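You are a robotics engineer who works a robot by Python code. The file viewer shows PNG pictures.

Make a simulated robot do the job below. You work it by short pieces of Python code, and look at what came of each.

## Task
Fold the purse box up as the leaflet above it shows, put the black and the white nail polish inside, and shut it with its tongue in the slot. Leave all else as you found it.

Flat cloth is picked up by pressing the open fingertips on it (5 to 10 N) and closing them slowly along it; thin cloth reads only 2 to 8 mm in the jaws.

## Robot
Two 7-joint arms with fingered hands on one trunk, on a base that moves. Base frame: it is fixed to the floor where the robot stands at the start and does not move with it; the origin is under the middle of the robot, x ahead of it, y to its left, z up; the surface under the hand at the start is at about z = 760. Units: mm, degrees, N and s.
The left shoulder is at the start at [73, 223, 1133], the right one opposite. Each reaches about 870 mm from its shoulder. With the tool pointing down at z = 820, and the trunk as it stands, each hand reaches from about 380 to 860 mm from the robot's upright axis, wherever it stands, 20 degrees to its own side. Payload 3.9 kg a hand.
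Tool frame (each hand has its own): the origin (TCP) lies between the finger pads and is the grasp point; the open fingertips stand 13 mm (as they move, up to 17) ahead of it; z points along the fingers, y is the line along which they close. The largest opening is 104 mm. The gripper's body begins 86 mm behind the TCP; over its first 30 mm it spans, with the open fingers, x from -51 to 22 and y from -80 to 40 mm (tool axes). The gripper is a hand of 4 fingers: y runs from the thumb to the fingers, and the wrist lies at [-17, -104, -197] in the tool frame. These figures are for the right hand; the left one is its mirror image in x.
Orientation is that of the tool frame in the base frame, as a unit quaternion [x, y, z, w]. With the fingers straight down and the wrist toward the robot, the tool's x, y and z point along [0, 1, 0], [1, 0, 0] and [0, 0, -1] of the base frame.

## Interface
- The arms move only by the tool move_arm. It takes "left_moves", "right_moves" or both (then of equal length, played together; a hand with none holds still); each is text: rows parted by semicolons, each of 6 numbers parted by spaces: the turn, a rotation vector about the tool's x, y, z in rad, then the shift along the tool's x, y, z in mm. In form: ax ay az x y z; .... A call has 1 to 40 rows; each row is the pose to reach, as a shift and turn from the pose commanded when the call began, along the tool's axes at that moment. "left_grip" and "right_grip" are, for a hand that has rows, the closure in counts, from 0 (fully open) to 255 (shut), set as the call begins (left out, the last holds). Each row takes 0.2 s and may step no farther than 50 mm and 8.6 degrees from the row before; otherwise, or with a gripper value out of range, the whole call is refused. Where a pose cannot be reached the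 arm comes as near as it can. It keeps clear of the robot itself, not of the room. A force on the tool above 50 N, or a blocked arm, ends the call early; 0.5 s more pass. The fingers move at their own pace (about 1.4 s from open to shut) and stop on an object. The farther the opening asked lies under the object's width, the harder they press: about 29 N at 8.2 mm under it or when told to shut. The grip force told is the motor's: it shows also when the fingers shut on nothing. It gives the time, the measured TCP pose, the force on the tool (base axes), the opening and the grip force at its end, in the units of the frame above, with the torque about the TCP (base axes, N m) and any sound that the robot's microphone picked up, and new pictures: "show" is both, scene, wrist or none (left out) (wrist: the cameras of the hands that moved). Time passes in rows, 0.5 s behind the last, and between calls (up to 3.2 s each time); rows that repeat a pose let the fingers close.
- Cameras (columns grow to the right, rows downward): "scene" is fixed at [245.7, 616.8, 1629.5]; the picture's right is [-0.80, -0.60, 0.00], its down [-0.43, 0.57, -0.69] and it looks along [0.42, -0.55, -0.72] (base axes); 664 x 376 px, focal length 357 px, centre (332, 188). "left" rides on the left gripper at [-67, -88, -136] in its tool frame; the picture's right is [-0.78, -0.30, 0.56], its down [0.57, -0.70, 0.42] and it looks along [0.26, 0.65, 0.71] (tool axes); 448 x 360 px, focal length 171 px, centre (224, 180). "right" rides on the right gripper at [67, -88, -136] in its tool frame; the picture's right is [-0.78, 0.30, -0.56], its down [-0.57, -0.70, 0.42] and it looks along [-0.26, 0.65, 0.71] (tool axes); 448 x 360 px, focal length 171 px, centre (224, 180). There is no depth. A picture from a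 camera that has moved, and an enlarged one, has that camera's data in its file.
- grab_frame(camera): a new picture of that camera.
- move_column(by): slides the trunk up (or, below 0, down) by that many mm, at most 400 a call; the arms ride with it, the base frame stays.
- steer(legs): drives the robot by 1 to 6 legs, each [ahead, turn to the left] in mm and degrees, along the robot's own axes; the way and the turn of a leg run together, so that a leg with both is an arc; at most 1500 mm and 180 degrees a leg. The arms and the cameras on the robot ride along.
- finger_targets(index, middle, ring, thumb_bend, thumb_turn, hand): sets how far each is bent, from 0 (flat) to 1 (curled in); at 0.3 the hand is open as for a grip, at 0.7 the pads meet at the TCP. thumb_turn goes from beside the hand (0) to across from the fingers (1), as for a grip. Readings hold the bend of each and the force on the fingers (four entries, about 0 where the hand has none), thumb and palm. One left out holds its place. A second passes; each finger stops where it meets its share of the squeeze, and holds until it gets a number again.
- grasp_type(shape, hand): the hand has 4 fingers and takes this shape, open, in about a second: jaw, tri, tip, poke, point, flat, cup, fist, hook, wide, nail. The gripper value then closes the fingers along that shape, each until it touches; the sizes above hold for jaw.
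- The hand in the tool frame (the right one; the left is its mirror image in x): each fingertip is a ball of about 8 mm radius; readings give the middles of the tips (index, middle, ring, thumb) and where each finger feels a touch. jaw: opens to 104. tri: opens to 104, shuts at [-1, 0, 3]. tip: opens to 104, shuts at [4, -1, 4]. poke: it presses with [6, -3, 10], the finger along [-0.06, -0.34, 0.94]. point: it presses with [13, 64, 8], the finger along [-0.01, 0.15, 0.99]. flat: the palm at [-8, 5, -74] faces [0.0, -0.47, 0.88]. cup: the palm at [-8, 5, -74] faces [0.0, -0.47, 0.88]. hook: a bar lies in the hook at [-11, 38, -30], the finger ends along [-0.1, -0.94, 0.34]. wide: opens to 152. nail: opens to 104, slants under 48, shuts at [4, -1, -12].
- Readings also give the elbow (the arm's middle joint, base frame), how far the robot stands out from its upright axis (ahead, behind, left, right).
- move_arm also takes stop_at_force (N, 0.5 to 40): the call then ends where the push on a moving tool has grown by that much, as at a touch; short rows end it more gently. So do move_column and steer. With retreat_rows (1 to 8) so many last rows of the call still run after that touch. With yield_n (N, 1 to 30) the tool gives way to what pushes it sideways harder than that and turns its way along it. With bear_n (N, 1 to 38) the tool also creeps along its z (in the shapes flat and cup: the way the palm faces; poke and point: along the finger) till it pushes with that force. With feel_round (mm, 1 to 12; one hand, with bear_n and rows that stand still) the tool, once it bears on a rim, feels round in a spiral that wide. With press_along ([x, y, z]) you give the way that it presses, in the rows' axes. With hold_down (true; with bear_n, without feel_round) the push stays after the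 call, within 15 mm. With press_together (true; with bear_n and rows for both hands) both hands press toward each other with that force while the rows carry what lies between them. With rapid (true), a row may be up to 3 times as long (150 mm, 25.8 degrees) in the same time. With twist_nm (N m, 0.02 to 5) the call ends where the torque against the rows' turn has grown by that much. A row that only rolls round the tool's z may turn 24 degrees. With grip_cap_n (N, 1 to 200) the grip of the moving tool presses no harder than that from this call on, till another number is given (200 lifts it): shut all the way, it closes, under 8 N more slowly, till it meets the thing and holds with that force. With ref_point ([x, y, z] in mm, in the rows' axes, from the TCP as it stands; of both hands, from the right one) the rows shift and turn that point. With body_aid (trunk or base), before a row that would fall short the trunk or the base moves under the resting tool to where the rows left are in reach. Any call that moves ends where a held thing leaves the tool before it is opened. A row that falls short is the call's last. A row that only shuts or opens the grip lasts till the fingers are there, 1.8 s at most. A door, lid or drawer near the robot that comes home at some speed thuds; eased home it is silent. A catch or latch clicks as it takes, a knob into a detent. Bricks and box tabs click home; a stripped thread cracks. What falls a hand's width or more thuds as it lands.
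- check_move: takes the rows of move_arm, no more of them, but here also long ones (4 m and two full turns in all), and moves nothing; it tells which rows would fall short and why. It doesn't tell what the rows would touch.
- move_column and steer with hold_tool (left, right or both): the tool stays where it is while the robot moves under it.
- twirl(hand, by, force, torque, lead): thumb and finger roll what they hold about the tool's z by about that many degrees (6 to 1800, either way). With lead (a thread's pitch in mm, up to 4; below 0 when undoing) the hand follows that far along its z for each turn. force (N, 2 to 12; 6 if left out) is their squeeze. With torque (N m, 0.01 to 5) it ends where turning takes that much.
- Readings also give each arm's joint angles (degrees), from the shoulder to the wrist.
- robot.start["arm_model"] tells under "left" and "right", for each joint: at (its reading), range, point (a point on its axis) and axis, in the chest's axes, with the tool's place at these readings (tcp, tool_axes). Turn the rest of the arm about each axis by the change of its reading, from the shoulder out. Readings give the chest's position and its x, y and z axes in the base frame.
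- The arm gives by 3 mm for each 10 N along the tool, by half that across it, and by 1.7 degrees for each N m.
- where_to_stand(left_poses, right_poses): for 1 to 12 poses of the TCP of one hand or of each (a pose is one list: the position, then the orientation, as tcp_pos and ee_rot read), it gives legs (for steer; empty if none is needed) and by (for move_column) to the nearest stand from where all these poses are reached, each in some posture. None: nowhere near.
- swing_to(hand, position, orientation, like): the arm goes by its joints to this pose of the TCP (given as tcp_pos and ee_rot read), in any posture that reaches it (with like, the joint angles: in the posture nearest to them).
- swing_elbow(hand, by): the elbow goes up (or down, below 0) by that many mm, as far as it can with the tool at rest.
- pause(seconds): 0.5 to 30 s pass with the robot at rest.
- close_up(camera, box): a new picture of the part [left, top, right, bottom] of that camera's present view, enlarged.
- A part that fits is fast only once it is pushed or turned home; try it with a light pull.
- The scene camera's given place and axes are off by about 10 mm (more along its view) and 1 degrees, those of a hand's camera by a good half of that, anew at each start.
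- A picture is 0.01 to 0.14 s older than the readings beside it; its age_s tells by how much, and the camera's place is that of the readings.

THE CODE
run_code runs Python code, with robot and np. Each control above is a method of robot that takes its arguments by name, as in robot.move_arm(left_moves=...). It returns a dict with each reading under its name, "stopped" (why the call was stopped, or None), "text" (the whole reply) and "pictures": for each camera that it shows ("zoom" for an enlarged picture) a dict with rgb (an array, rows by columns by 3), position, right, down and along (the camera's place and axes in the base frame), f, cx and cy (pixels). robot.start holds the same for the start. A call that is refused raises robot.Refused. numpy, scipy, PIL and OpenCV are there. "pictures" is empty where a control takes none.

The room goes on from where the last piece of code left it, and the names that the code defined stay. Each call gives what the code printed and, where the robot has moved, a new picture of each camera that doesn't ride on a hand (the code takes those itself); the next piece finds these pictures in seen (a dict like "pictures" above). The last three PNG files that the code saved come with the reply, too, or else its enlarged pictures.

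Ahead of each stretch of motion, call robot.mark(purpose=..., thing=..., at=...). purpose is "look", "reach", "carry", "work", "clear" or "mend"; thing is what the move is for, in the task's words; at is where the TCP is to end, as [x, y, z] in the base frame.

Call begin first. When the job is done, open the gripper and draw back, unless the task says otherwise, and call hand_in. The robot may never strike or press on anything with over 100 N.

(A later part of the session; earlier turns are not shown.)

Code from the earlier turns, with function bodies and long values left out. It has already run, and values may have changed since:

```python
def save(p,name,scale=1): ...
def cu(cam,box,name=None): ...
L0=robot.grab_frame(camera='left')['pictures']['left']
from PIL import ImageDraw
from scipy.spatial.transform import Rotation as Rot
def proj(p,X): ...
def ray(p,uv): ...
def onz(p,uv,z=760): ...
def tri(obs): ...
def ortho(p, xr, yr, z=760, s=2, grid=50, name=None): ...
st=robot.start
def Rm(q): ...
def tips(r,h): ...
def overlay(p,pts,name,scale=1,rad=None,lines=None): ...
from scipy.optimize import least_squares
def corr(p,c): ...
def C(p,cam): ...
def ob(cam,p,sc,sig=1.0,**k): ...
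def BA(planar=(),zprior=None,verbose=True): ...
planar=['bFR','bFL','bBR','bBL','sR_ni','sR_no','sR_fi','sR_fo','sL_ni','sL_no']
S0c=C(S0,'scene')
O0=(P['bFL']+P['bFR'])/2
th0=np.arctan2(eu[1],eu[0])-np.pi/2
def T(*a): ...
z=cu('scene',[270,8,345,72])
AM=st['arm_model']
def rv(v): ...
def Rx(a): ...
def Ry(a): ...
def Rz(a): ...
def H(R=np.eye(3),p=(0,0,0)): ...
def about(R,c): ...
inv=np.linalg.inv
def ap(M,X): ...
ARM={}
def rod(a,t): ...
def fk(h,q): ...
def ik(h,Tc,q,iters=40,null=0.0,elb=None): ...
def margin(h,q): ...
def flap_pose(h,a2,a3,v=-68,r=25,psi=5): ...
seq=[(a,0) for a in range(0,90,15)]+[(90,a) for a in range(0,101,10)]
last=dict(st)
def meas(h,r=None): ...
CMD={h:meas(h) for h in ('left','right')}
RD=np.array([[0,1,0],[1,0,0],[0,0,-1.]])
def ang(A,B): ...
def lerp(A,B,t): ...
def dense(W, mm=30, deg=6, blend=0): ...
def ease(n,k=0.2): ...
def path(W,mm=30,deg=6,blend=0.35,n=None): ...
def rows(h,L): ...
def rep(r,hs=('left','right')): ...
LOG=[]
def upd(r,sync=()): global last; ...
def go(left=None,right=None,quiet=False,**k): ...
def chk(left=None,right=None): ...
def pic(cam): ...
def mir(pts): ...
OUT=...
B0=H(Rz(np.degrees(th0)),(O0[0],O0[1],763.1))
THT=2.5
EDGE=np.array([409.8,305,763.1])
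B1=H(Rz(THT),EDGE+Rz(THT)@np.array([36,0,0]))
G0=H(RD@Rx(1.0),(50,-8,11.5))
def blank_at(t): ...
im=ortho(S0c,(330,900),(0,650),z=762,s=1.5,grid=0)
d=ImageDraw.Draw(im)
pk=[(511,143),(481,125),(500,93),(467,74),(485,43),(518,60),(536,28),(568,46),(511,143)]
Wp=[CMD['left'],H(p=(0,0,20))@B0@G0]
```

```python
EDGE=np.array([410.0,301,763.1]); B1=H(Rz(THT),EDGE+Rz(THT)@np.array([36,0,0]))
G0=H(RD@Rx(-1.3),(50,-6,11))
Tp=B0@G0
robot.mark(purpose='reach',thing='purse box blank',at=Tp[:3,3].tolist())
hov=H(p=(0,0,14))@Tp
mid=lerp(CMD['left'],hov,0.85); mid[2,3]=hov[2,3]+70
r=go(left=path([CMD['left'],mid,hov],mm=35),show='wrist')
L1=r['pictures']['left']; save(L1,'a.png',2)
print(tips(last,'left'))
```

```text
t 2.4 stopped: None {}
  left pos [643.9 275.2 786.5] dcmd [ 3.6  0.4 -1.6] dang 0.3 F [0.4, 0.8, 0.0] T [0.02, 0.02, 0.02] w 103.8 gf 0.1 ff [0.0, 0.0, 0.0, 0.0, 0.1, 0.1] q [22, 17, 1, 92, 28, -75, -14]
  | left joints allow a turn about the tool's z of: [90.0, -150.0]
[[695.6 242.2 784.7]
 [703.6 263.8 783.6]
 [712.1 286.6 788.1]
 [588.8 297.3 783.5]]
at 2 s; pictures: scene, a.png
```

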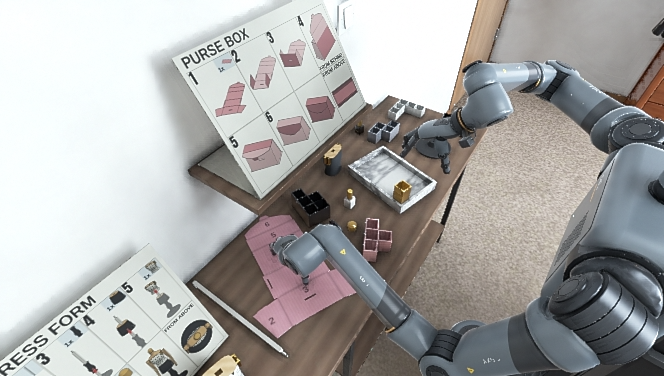

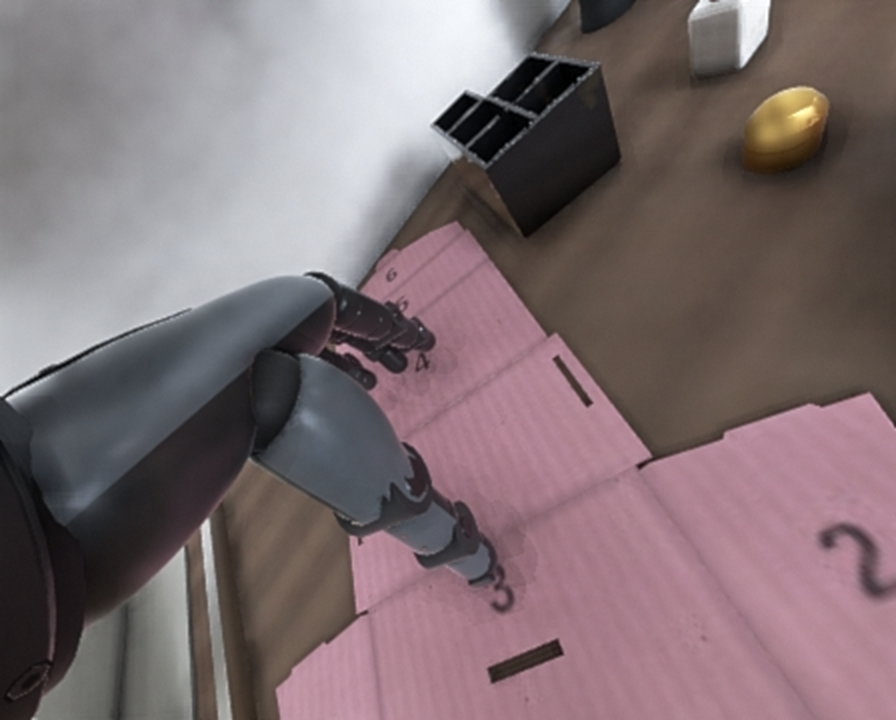

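```python
r=robot.grab_frame(camera='left'); print(r['text'][:600]); L1=r['pictures']['left']; print(L1['position'])
ZN=cu('left',[200,100,448,360]); save(ZN,'a.png',2)
ZO=cu('left',[120,240,300,360]); save(ZO,'b.png',2)
```

```text
taken
[532.2 246.5 922. ]
at 2 s; pictures: a.png, b.png
```

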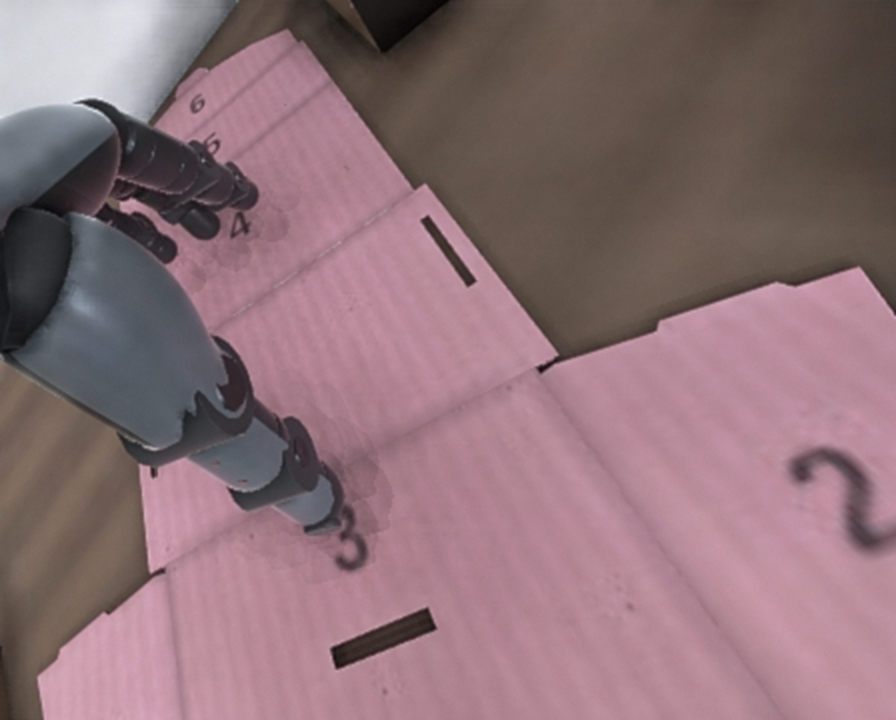

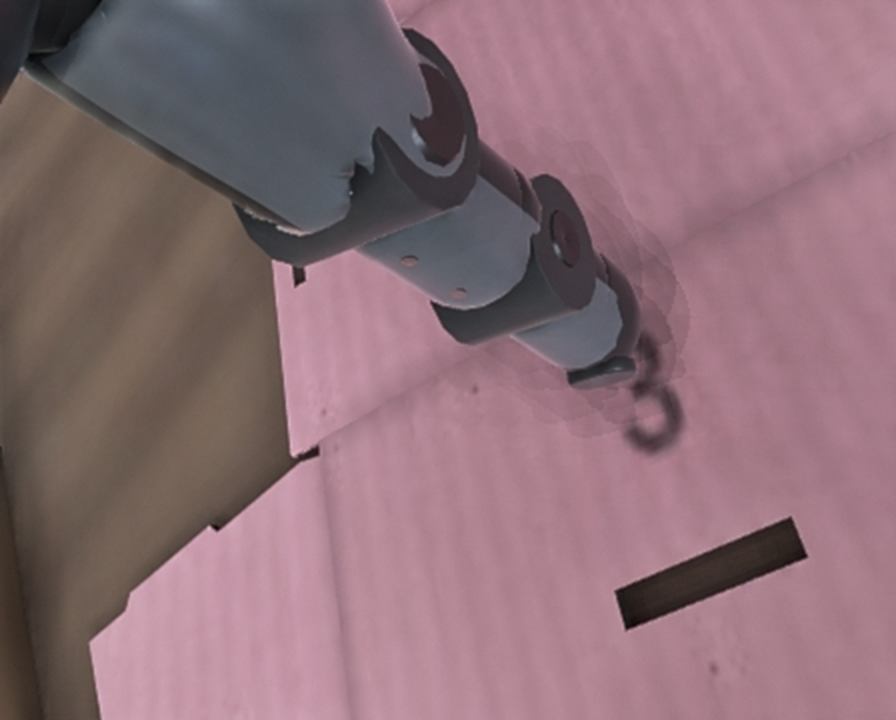

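```python
ob('left',ZN,2,bBR=(427,183),bFR=(560,356),cRb=(539,371),sR_fi=(420,219),sR_fo=(429,215),sR_ni=(467,287),sR_no=(477,282),tabR1=(660,320),tabR2=(779,282),fRob=(860,266),p6R=(289,30),p5R=(303,40),s3_a=(330,649),s3_b=(337,670),s3_c=(429,607),s3_d=(438,629))
ob('left',ZO,2,bFL=(291,456),cLb=(319,451),tabL1=(211,525),tabL2=(130,594),fLob=(89,643),s3_a=(614,592),s3_b=(626,631),s3_c=(792,516),s3_d=(808,557),sL_ni=(306,281),sL_no=(295,287))
P=BA(planar+['s3_a','s3_b','s3_c','s3_d','fRob','fLob','fRot','cRt','tabR1','tabR2','tabL1','tabL2','p6R','p5R','p5L','p6L'])
O0=(P['bFL']+P['bFR'])/2; eu=(P['bFL']-P['bFR']+P['bBL']-P['bBR']); th0=np.arctan2(eu[1],eu[0])-np.pi/2
B0=H(Rz(np.degrees(th0)),O0); print(O0,np.degrees(th0))
for n,v in P.items(): print(n,ap(inv(B0),v),end='; ')
robot.mark(purpose='reach',thing='purse box blank',at=Tp[:3,3].tolist())
r=go(left=[H(p=(0,0,-d))@hov for d in (4,8,11,13,15,17,19,21)],stop_at_force=5)
print(tips(last,'left'))
```

```text
rms 0.8242701962519228 z 761.9273550117507
{'scene': [3.86, 8.48, -4.73, -0.08, -0.92, -0.02], 'left': [3.61, -2.15, 1.62, -0.03, 0.48, 0.07], 'right': [3.2, -0.11, -3.03, 0.05, 0.17, -0.17]}
[597.9 299.1 761.8] -21.672691403426473
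bBL [77.4 82.9  0.1]; bBR [ 77.1 -83.    0.1]; bFL [-0.1 82.9  0.2]; bFR [  0.1 -82.9  -0.2]; cLb [-1.5 75.7 -0.3]; cRb [ -1.7 -75.8   0.5]; cRt [-87.4 -75.1   0.1]; fLob [-14.1 147.9   0.1]; fRob [ -13.4 -148.     0.1]; fRot [ -94.8 -118.7    0.1]; p5L [214.7  78.7   0. ]; p5R [214.3 -77.7   0.2]; p6L [234.5  75.7   0.1]; p6L2 [249.5  50.7   0.3]; p6R [234.1 -74.5   0.1]; p6R2 [249.7 -50.    0. ]; s3_a [-39.6  16.3   0.1]; s3_b [-44.3  16.2   0.1]; s3_c [-39.4 -16.5   0.1]; s3_d [-44.2 -16.5   0.1]; sL_ni [31.2 73.2  0.1]; sL_no [31.3 77.   0.2]; sR_fi [ 64.5 -73.    0.2]; sR_fo [ 64.2 -77.    0.2]; sR_ni [ 31.7 -72.9   0.2]; sR_no [ 31.6 -76.8   0.2]; tabL1 [ -4.5 108.5  -0. ]; tabL2 [ -9.2 134.3   0.2]; tabR1 [  -4.1 -108.5    0.1]; tabR2 [  -8.7 -134.5    0.2]; tgL [273.6  10.8   0.1]; tgLb [261.2  16.4  -0.3]; tgR [271.5 -10.1   1.6]; tgRb [261.1 -15.    0.4]; t 4.5 stopped: stopped in row 8 (left hand): the force on the tool changed by as much as was asked; the commanded pose now lies on the row's line, as far along as the tool got {}
  left pos [640.9 275.6 772.8] dcmd [0.6 0.8 5.7] dang 0.3 F [-0.5, 0.3, 0.8] T [-0.01, -0.02, 0.0] w 104.1 gf 0.0 ff [0.0, 0.8, 0.0, 0.1, 0.6, 0.0] q [20, 17, 0, 91, 28, -73, -15]
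  | left joints allow a turn about the tool's z of: [90.0, -150.0] | stopped in row 8 (left hand): the force on the tool changed by as much as was asked; the commanded pose now lies on the row's line, as far along as the tool got
[[692.6 242.6 771. ]
 [700.6 264.2 769.9]
 [709.1 287.  774.4]
 [585.8 297.7 769.8]]
at 5 s; pictures: scene
```

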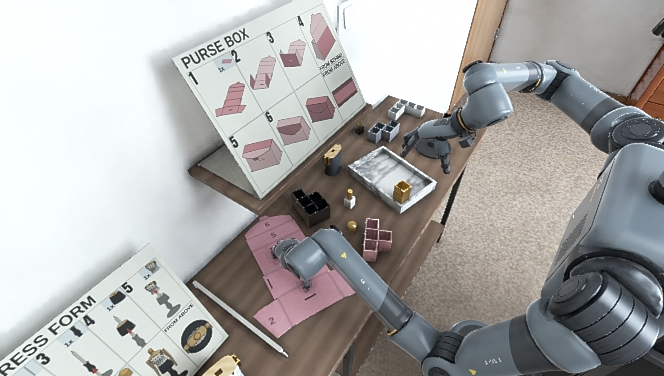

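```python
B1[2,3]=B0[2,3]
G0=inv(B0)@CMD['left']; Te=B1@G0
robot.mark(purpose='work',thing='purse box blank: slide it to the table edge',at=Te[:3,3].tolist())
r=go(left=[CMD['left']]*3+path([CMD['left'],Te],mm=14,deg=3),bear_n=6,show='wrist')
L2=r['pictures']['left']; print(tips(last,'left'))
def outline(B): return [ap(B,[(v,u,0) for v,u in OUT+OUT[:1]])]
overlay(C(L2,'left'),[],'a.png',2,lines=[[X for X in outline(B1)[0][:8]],[X for X in outline(B1)[0][15:]]])
z=C(cu('scene',[230,210,410,370]),'scene'); overlay(z,[],'b.png',1.5,lines=outline(B1))
```

```text
t 8.2 stopped: None {}
  left pos [495.6 298.3 772.5] dcmd [ 0.8 -0.5 -0.3] dang 0.6 F [2.2, -0.1, 6.6] T [-0.02, 0.31, 0.01] w 92.1 gf 0.1 ff [0.0, 0.1, 0.0, 0.0, 5.9, 0.0] q [-6, 8, 0, 122, 5, -78, 5]
  | left joints allow a turn about the tool's z of: [230.0, -50.0]
[[556.2 289.4 770.1]
 [555.2 311.9 770.8]
 [553.1 336.6 773.5]
 [442.6 295.3 769.7]]
at 9 s; pictures: scene, a.png, b.png
```

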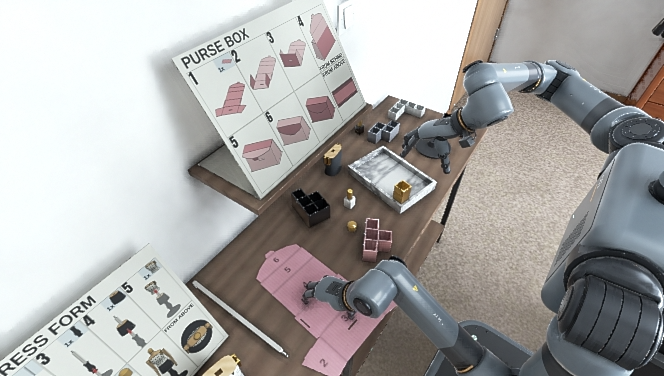

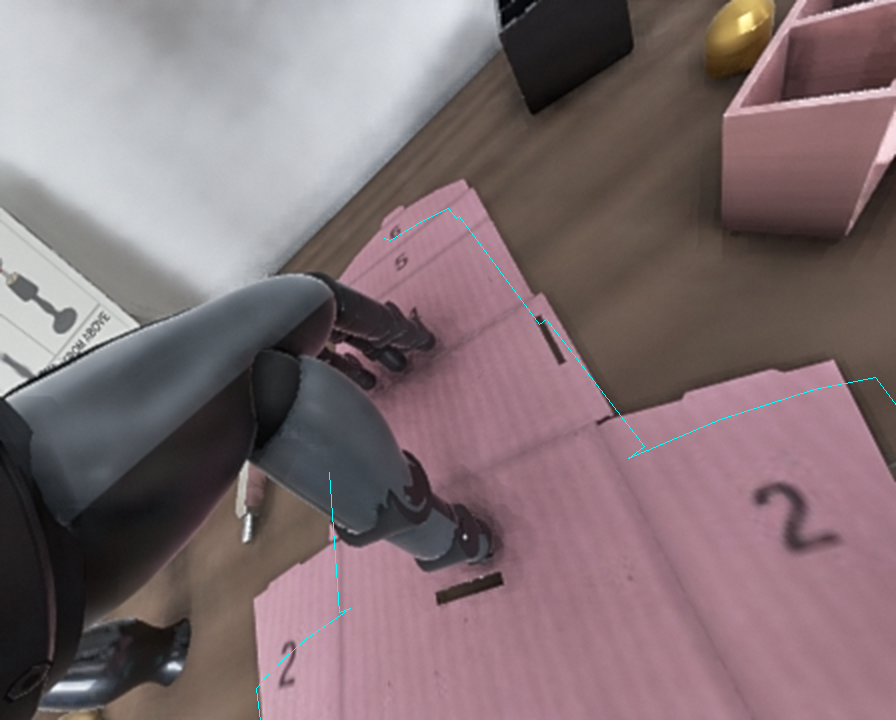

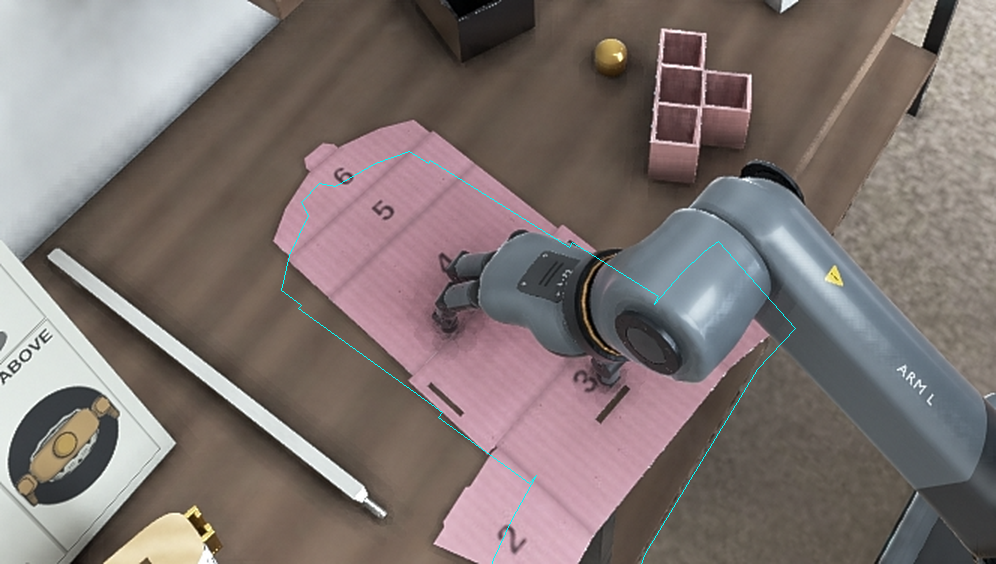

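```python
MOD=dict(bBL=(77.3,82.9),bBR=(77.3,-82.9),bFL=(0,82.9),bFR=(0,-82.9),fLob=(-13.8,148),fRob=(-13.8,-148),fRot=(-94.8,-118.5),fLot=(-94.8,118.5),cRt=(-87.4,-75.3),cLt=(-87.4,75.3),p6L=(234.3,75.1),p6R=(234.3,-75.1),s3_a=(-39.5,16.4),s3_b=(-44.2,16.4),s3_c=(-39.5,-16.4),s3_d=(-44.2,-16.4),sL_ni=(31.4,73),sL_no=(31.4,77),sR_ni=(31.4,-73),sR_no=(31.4,-77),sR_fi=(64.3,-73),sR_fo=(64.3,-77),sL_fi=(64.3,73),sL_fo=(64.3,77),tabL1=(-4.3,108.5),tabR1=(-4.3,-108.5),tabL2=(-9,134.4),tabR2=(-9,-134.4),p5L=(214.5,78.2),p5R=(214.5,-78.2))
OUT=mir([(-87.4,75.3),(-94.8,118.5),(-13.8,148),(-9,134.4),(-4.3,108.5),(-1,75.5),(0,82.9),(77.3,82.9),(77.3,78.2),(214.5,78.2),(214.5,75.1),(234.3,75.1),(249.6,50.3),(261,16),(273,10.5)])
ZT=761.9
def fitB(obs,Binit):
    def mk(x): return H(Rz(x[2]),(x[0],x[1],ZT))
    def f(x): return np.concatenate([(proj(p,ap(mk(x),MOD[n]+(0,)))-np.array(uv)/sc)*((ap(mk(x),MOD[n]+(0,))-p['position'])@p['along'])/p['f'] for p,sc,dct in obs for n,uv in dct.items()])
    s=least_squares(f,[Binit[0,3],Binit[1,3],np.degrees(np.arctan2(Binit[1,0],Binit[0,0]))]); print('fit',s.x,'res mm',np.round(s.fun,1)); return mk(s.x)
Bn=fitB([(C(L2,'left'),2,dict(bBR=(543,293),bFR=(613,416),fRob=(835,360),s3_a=(436,593),s3_d=(504,586),fLob=(254,599),p6R=(465,180)))],B1)
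fitB([(z,1.5,dict(p6L=(274,240),p6R=(414,120),bBL=(409,381),fLob=(434,545),s3_b=(601,424)))],B1)
print(B1[:3,3]); print(last['left_fingertips'],last['left_bend'])
print('edge',[onz(z,np.array(u)/1.5,760) for u in [(893,25),(790,165),(690,480),(660,530)]])
```

```text
fit [471.4 305.9  -4. ] res mm [-0.2  0.8  0.1 -0.3 -0.8  1.3  0.4 -0.1  0.6 -0.3  2.2 -0.2  0.   0.5]
fit [470.8 304.   -4.1] res mm [ 0.1  1.   0.4 -0.1 -0.2 -0.4 -0.  -0.4 -0.2  0. ]
[446.  302.6 761.8]
[[-11.8, 60.1, 3.3], [10.7, 60.2, 2.5], [35.5, 59.3, -0.2], [-0.4, -53.1, 2.0]] [0.3, 0.3, 0.3, 0.4, 0.98]
edge [array([ 430.9, -121.1,  760. ]), array([430.1,  60.5, 760. ]), array([358.8, 317. , 760. ]), array([357. , 355.5, 760. ])]
at 9 s; pictures: none, as the robot has not moved
```

```python
z=C(cu('scene',[310,190,470,376]),'scene'); ortho(z,(330,530),(-150,480),z=760,s=2,grid=20,name='a.png')
ortho(C(L0,'left'),(330,530),(-50,700),z=760,s=1.8,grid=20,name='b.png')
```

```text
at 11 s; pictures: a.png, b.png
```

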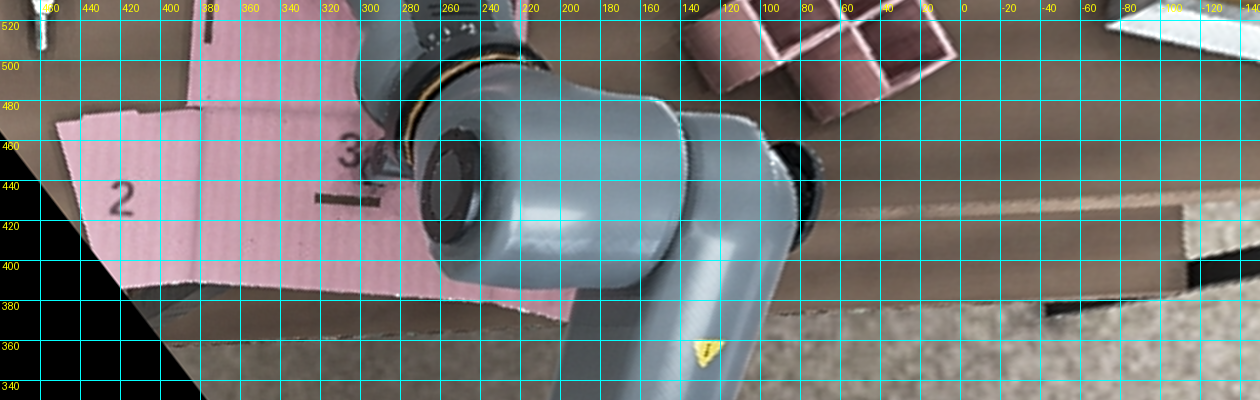

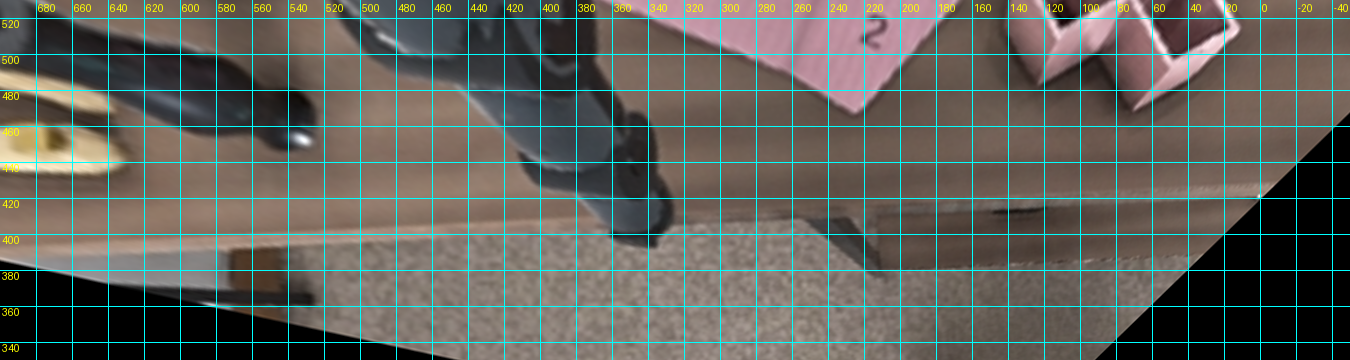

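```python
B1=H(Rz(THT),(448.5,303,ZT))
CMD['left']=meas('left')
Tt=CMD['left']@H(Rx(1.4))
Te=B1@inv(Bn)@Tt
robot.mark(purpose='work',thing='purse box blank: slide it to the table edge',at=Te[:3,3].tolist())
r=go(left=[Tt,Tt]+path([Tt,Te],mm=6,deg=1.5),bear_n=7,show='wrist')
L3=r['pictures']['left']; print(tips(last,'left'))
overlay(C(L3,'left'),[],'a.png',2,lines=[[X for X in outline(B1)[0][:8]],[X for X in outline(B1)[0][15:]]])
z=C(cu('scene',[230,216,410,376]),'scene'); overlay(z,[],'b.png',1.5,lines=outline(B1))
```

```text
t 13.1 stopped: None {}
  left pos [475.8 299.6 772.9] dcmd [2.4 1.4 0.4] dang 1.4 F [3.7, -0.2, 6.7] T [0.14, -0.42, -0.08] w 103.8 gf 0.0 ff [0.0, 6.8, 0.0, 0.0, 0.1, 0.1] q [-10, 5, -2, 125, -2, -78, 10]
  | left joints allow a turn about the tool's z of: [240.0, -40.0]
[[537.  297.3 770.5]
 [535.1 319.8 770.8]
 [528.9 343.9 773.9]
 [415.2 290.3 771.1]]
at 13 s; pictures: scene, a.png, b.png
```

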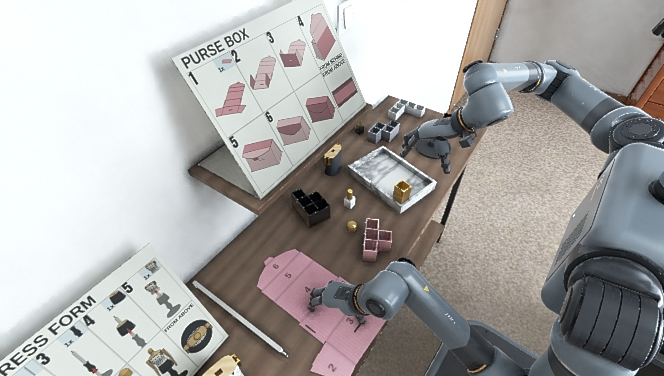

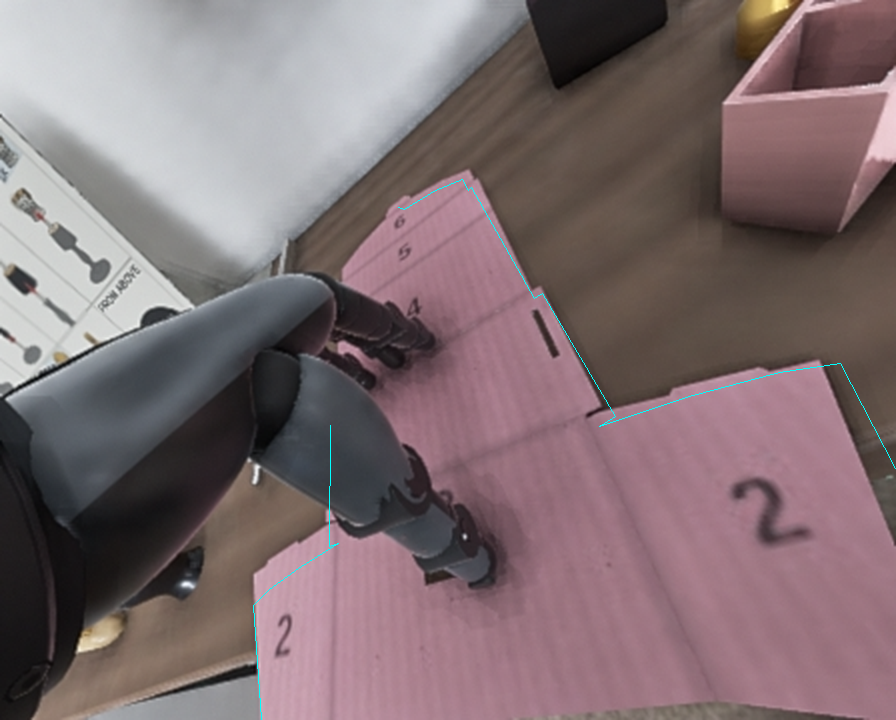

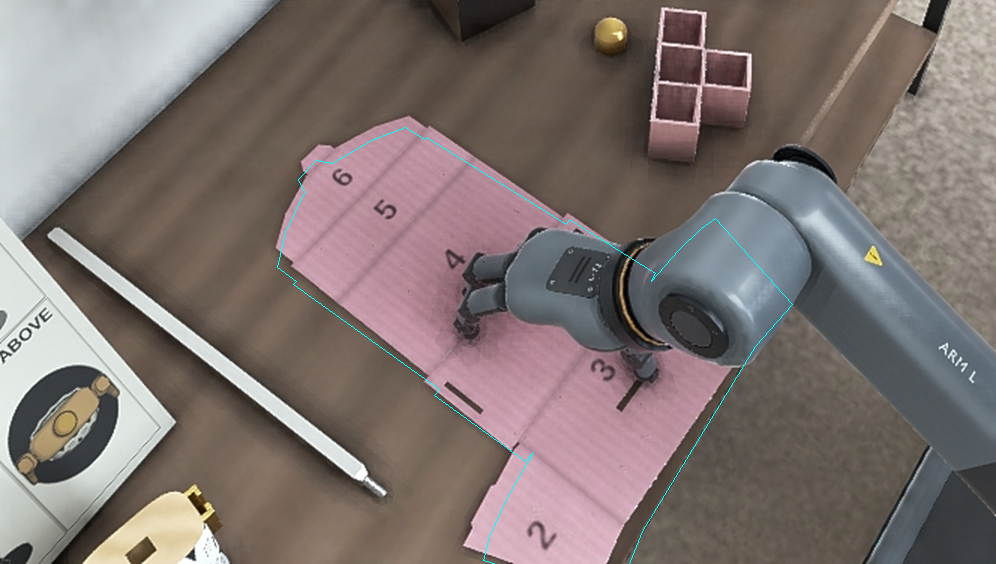

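```python
Bn=fitB([(C(L3,'left'),2,dict(bBR=(539,287),bFR=(603,407),fRob=(820,360),cRt=(718,702),fLob=(254,574),p6R=(469,171)))],B1)
fitB([(z,1.5,dict(p6L=(276,246),p6R=(409,116),bBL=(424,380),fLob=(463,547),s3_b=(621,412)))],B1)
for y in (203,403):
    print('edge v at',y,ap(inv(Bn),(426-0.044*y,y,760)))
```

```text
fit [458.2 306.1  -0.1] res mm [ 0.3 -0.4 -0.6  0.  -0.3  0.4  0.2  0.   0.3  0.5 -0.  -0.7]
fit [457.3 303.5  -0.3] res mm [-0.1  1.   0.4 -0.4 -0.   0.4 -0.3 -0.9 -0.   0. ]
edge v at 203 [ -41.  -103.2   -1.9]
edge v at 403 [-50.2  96.8  -1.9]
at 13 s; pictures: none, as the robot has not moved
```

```python
CMD['left']=meas('left')
pv=tips(last,'left')[1]
Te=H(p=(-14,-2,0))@about(Rz(4),pv)@CMD['left']
robot.mark(purpose='work',thing='purse box blank: slide it to the table edge',at=Te[:3,3].tolist())
r=go(left=path([CMD['left'],Te],mm=4,deg=1.5),bear_n=7)
up=H(p=(-15,0,150))@meas('left')
robot.mark(purpose='clear',thing='purse box blank',at=up[:3,3].tolist())
r=go(left=path([CMD['left'],H(p=(0,0,40))@CMD['left'],up],mm=35),show='wrist')
L4=pic('left')
overlay(C(L4,'left'),[],'a.png',2,lines=outline(B1))
z=C(cu('scene',[230,216,410,376]),'scene'); overlay(z,[],'b.png',1.5,lines=outline(B1))
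```

```text
t 14.6 stopped: None {}
  left pos [461.5 292.2 773.4] dcmd [-1.9 -1.3  0.5] dang 0.6 F [2.3, 1.1, 5.5] T [0.13, -0.41, 0.05] w 102.9 gf 0.0 ff [0.0, 6.5, 0.1, 0.1, 0.1, 0.1] q [-13, 3, -4, 127, -7, -77, 14]
  | left joints allow a turn about the tool's z of: [240.0, -30.0]
t 16.3 stopped: None {}
  left pos [447.2 296.3 920.3] dcmd [ 0.7  4.1 -3.1] dang 1.2 F [0.6, 1.0, -1.1] T [-0.03, 0.01, -0.01] w 95.7 gf 0.0 ff [0.0, 0.1, 0.1, 0.0, 0.0, 0.0] q [2, 15, 0, 141, 4, -108, 21]
  | left joints allow a turn about the tool's z of: [240.0, -50.0]
at 17 s; pictures: scene, a.png, b.png
```

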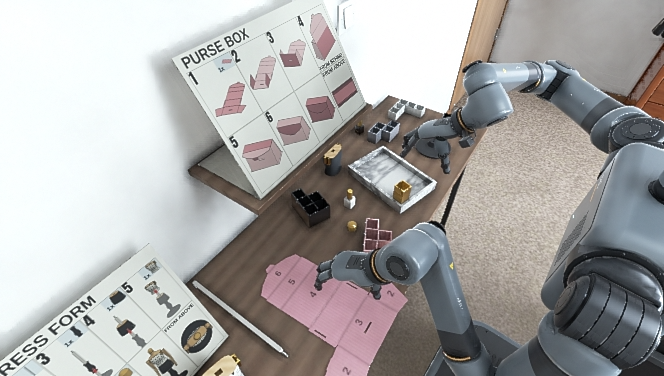

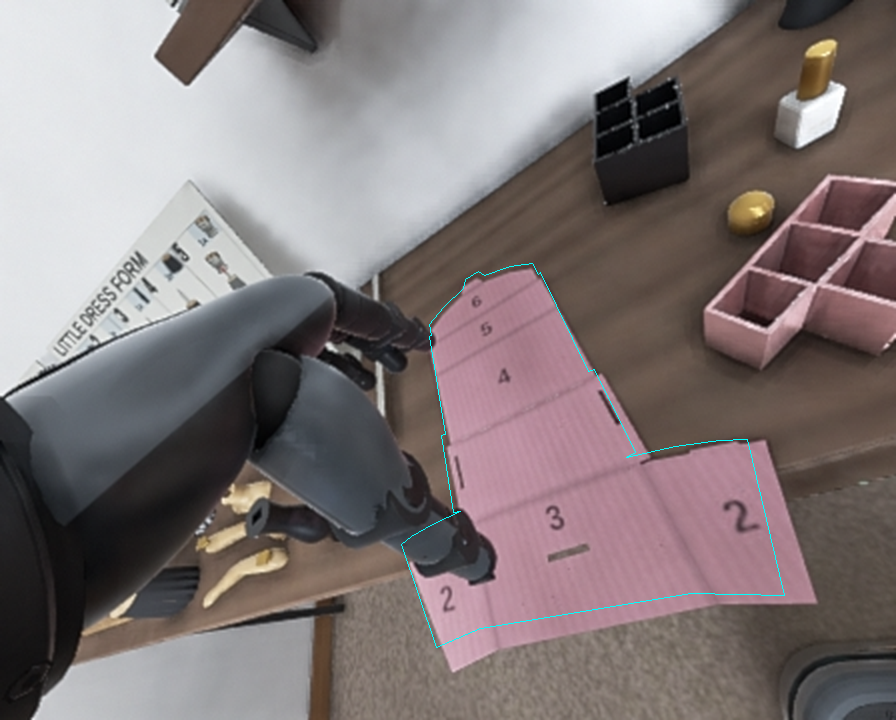

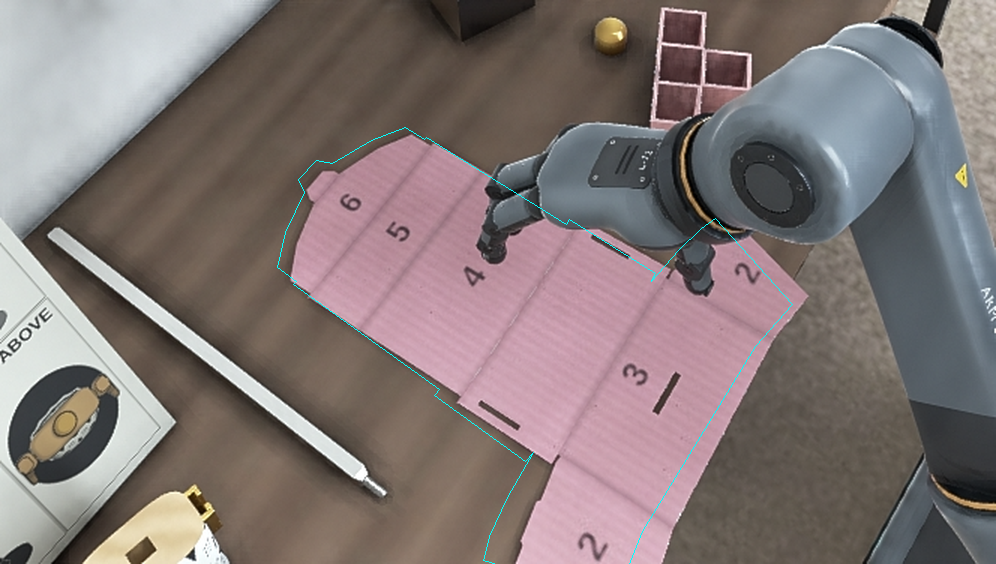

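```python
ZP=cu('left',[205,120,420,345]); save(ZP,'a.png',2)
fitB([(z,1.5,dict(p6L=(291,279),p6R=(412,135),bBL=(458,404),bFL=(552,464),fRot=(808,295),s3_b=(660,414)))],B1)
print(last['robot x, y, heading'],last['stands out'],last['chest position'],last['trunk travel left (down, up)'])
z=cu('scene',[400,0,664,376],'b.png')
```

```text
fit [437.  293.5   5.2] res mm [-0.1  1.1 -0.1 -0.1 -0.1 -1.4  0.4 -0.3  0.6  0.3 -0.7  0.4]
[-1.2, -0.8, 0.0] [553.0, 235.0, 357.0, 488.0] [-0.1, 0.2, 1132.3] [-585.0, 355.0]
at 20 s; pictures: a.png, b.png
```

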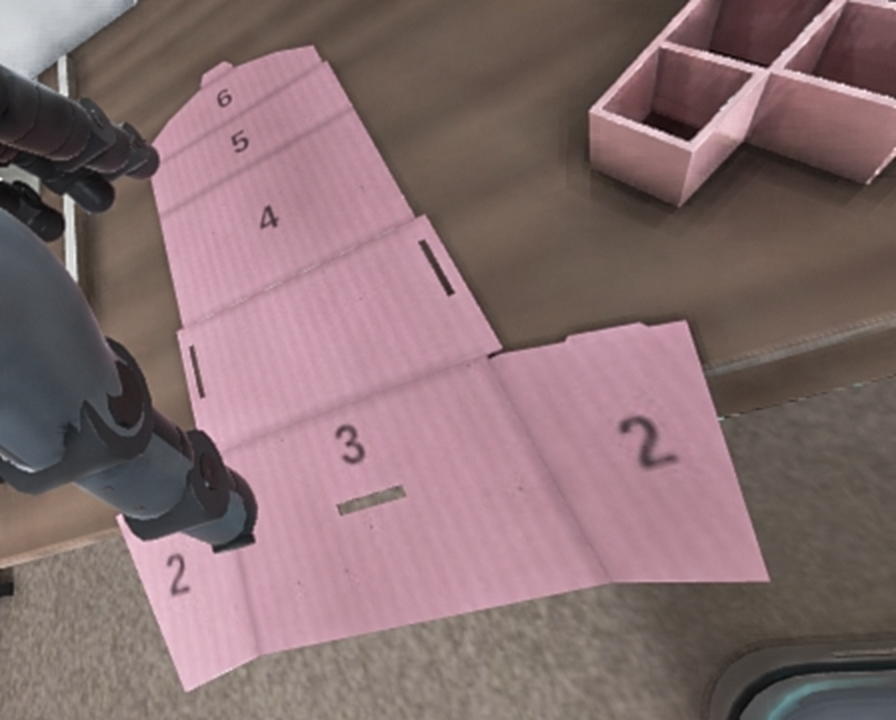

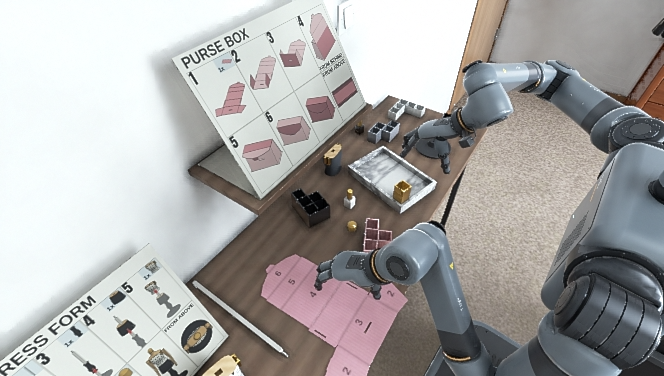

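```python
Bn=fitB([(C(ZP,'left'),2,dict(bBR=(425,213),bFR=(503,349),bBL=(177,332),p6R=(313,45),sR_no=(455,293),sL_ni=(205,397)))],B1)
fitB([(C(ZP,'left'),2,dict(fRob=(686,320),fRot=(770,581),fLot=(186,692),cRt=(610,582),cLt=(260,654),s3_a=(336,502),s3_d=(407,497)))],B1)
ortho(C(pic('scene'),'scene'),(-1200,600),(-1200,900),z=0,s=0.5,grid=200,name='a.png')
for Dc in (545,575,605):
  for zc in (1133,1080):
    B=H(p=(Dc,0,761-zc)); q=np.array([0,20,-20,80,0,60,-20.]);out=[];worst=99;em=0
    for a2,a3 in seq:
        q,err,pts=ik('left',B@flap_pose('left',a2,a3),q,iters=25,null=0.3); worst=min(worst,margin('left',q).min());em=max(em,err)
        if (a2,a3) in((0,0),(45,0),(90,0),(90,50),(90,100)): out.append(np.round(q).astype(int).tolist())
    print(Dc,zc,round(worst),round(em,1),out)
```

```text
fit [438.4 295.    5.2] res mm [-0.4  0.5 -0.1 -0.2  0.1 -0.5 -0.   0.5  0.4  0.   0.3 -0.1]
fit [438.7 295.1   5.1] res mm [ 0.1  0.1 -0.1 -0.6 -0.5 -0.5  1.  -0.1 -0.9  0.5  0.3  0.9 -0.2 -0.6]
545 1133 14 0.0 [[-15, 9, -37, 82, 23, 67, -28], [-17, 27, -40, 103, 21, 41, -61], [-22, 26, -37, 116, -4, 3, -76], [26, 59, -49, 128, 44, -43, -32], [58, 38, -50, 73, 103, -80, -48]]
545 1080 8 0.0 [[-20, 10, -36, 96, 22, 58, -30], [-21, 27, -37, 114, 19, 32, -60], [-22, 29, -37, 124, -15, -3, -63], [39, 69, -56, 133, 49, -40, -23], [62, 41, -50, 77, 107, -82, -44]]
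575 1133 18 0.0 [[-10, 7, -35, 79, 25, 66, -28], [-13, 25, -39, 99, 21, 40, -59], [-17, 25, -37, 113, -2, 2, -75], [28, 55, -47, 123, 48, -45, -38], [62, 32, -49, 60, 103, -83, -54]]
575 1080 12 0.0 [[-15, 8, -34, 93, 23, 57, -30], [-17, 25, -36, 110, 20, 31, -59], [-16, 29, -36, 121, -10, -5, -64], [37, 63, -50, 127, 54, -44, -31], [66, 36, -50, 64, 107, -85, -49]]
605 1133 23 0.0 [[-5, 6, -34, 74, 26, 66, -27], [-8, 24, -39, 95, 22, 39, -58], [-11, 25, -36, 109, 0, 1, -74], [31, 51, -46, 116, 52, -46, -42], [69, 22, -47, 39, 100, -87, -63]]
605 1080 17 0.0 [[-10, 7, -33, 89, 25, 56, -30], [-12, 24, -35, 106, 21, 30, -58], [-11, 28, -36, 117, -6, -6, -65], [38, 57, -47, 121, 58, -47, -37], [71, 28, -48, 47, 104, -88, -57]]
at 22 s; pictures: a.png
```

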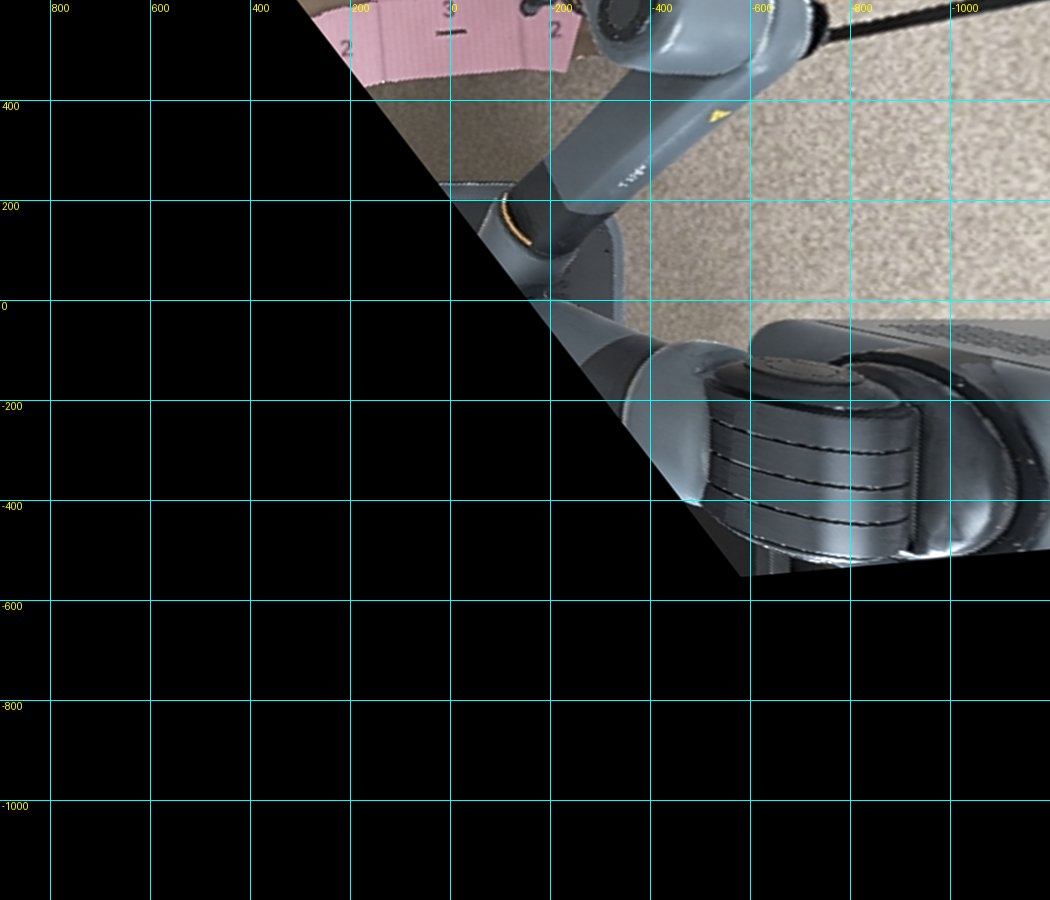

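```python
def rpose(): return np.array(last['robot x, y, heading'],float)
def run_legs(p,legs):
    x,y,h=p
    for s,a in legs:
        if abs(a)<1e-6: x+=s*np.cos(np.radians(h));y+=s*np.sin(np.radians(h))
        else:
            R=s/np.radians(a); x+=R*(np.sin(np.radians(h+a))-np.sin(np.radians(h))); y-=R*(np.cos(np.radians(h+a))-np.cos(np.radians(h))); h+=a
    return np.array([x,y,h])
goal=np.array([438.5-560*np.cos(np.radians(5.2)),295-560*np.sin(np.radians(5.2)),5.2])
mk=lambda x:[[-30,x[0]],[x[1],0],[-30,goal[2]-rpose()[2]-x[0]]]
s=least_squares(lambda x:(run_legs(rpose(),mk(x))-goal)[:2],[-65,-220]); legs=[[float(a),float(b)] for a,b in mk(s.x)]; print(goal,legs)
robot.mark(purpose='reach',thing='side flaps of the purse box',at=(Bn@flap_pose('left',0,0))[:3,3].tolist())
r=upd(robot.steer(legs=legs),('left','right')); rep(r); print(rpose(),last['chest position'],last['chest axes'])
```

```text
[-119.2  244.2    5.2] [[-30.0, -71.39133299152707], [-225.2389696349538, 0.0], [-30.0, 76.59133299152707]]
t 30.2 stopped: None {}
  left pos [285.9 591.9 919.5] dcmd [0. 0. 0.] dang 0.0 F [0.1, -0.5, -0.1] T [0.0, 0.04, 0.0] w 95.7 gf 0.1 ff [0.1, 0.1, 0.0, 0.1, 0.0, 0.0] q [2, 15, 0, 141, 4, -108, 21]
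  right pos [ 361.4  235.  1005. ] dcmd [0. 0. 0.] dang 0.0 F [0.3, 0.3, -0.4] T [0.0, 0.01, -0.01] w 103.3 gf 0.0 ff [0.0, 0.0, 0.1, 0.0, 0.0, 0.0] q [67, 61, -44, 122, -119, 94, -112]
[-118.6  241.     7.5] [-119.9, 240.6, 1133.5] [[0.9913, 0.1313, -0.0005], [-0.1313, 0.9913, 0.0002], [0.0005, -0.0002, 1.0]]
at 30 s; pictures: scene
```

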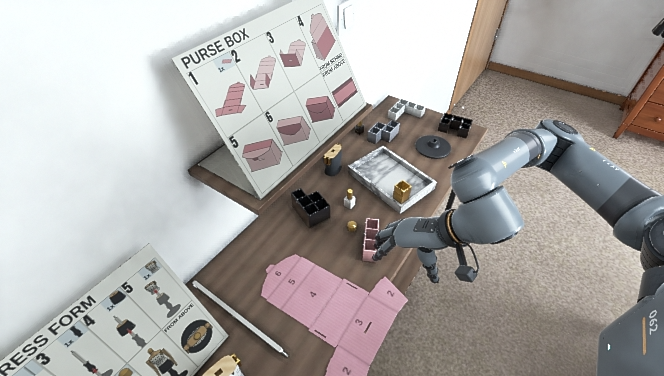

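```python
R5=pic('right'); L5=pic('left')
overlay(C(R5,'right'),[],'a.png',2,lines=outline(Bn)); overlay(C(L5,'left'),[],'b.png',2,lines=outline(Bn))
ZQ=cu('scene',[250,245,420,376]); overlay(C(ZQ,'scene'),[],'c.png',1.5,lines=outline(Bn))
```

```text
at 34 s; pictures: a.png, b.png, c.png
```

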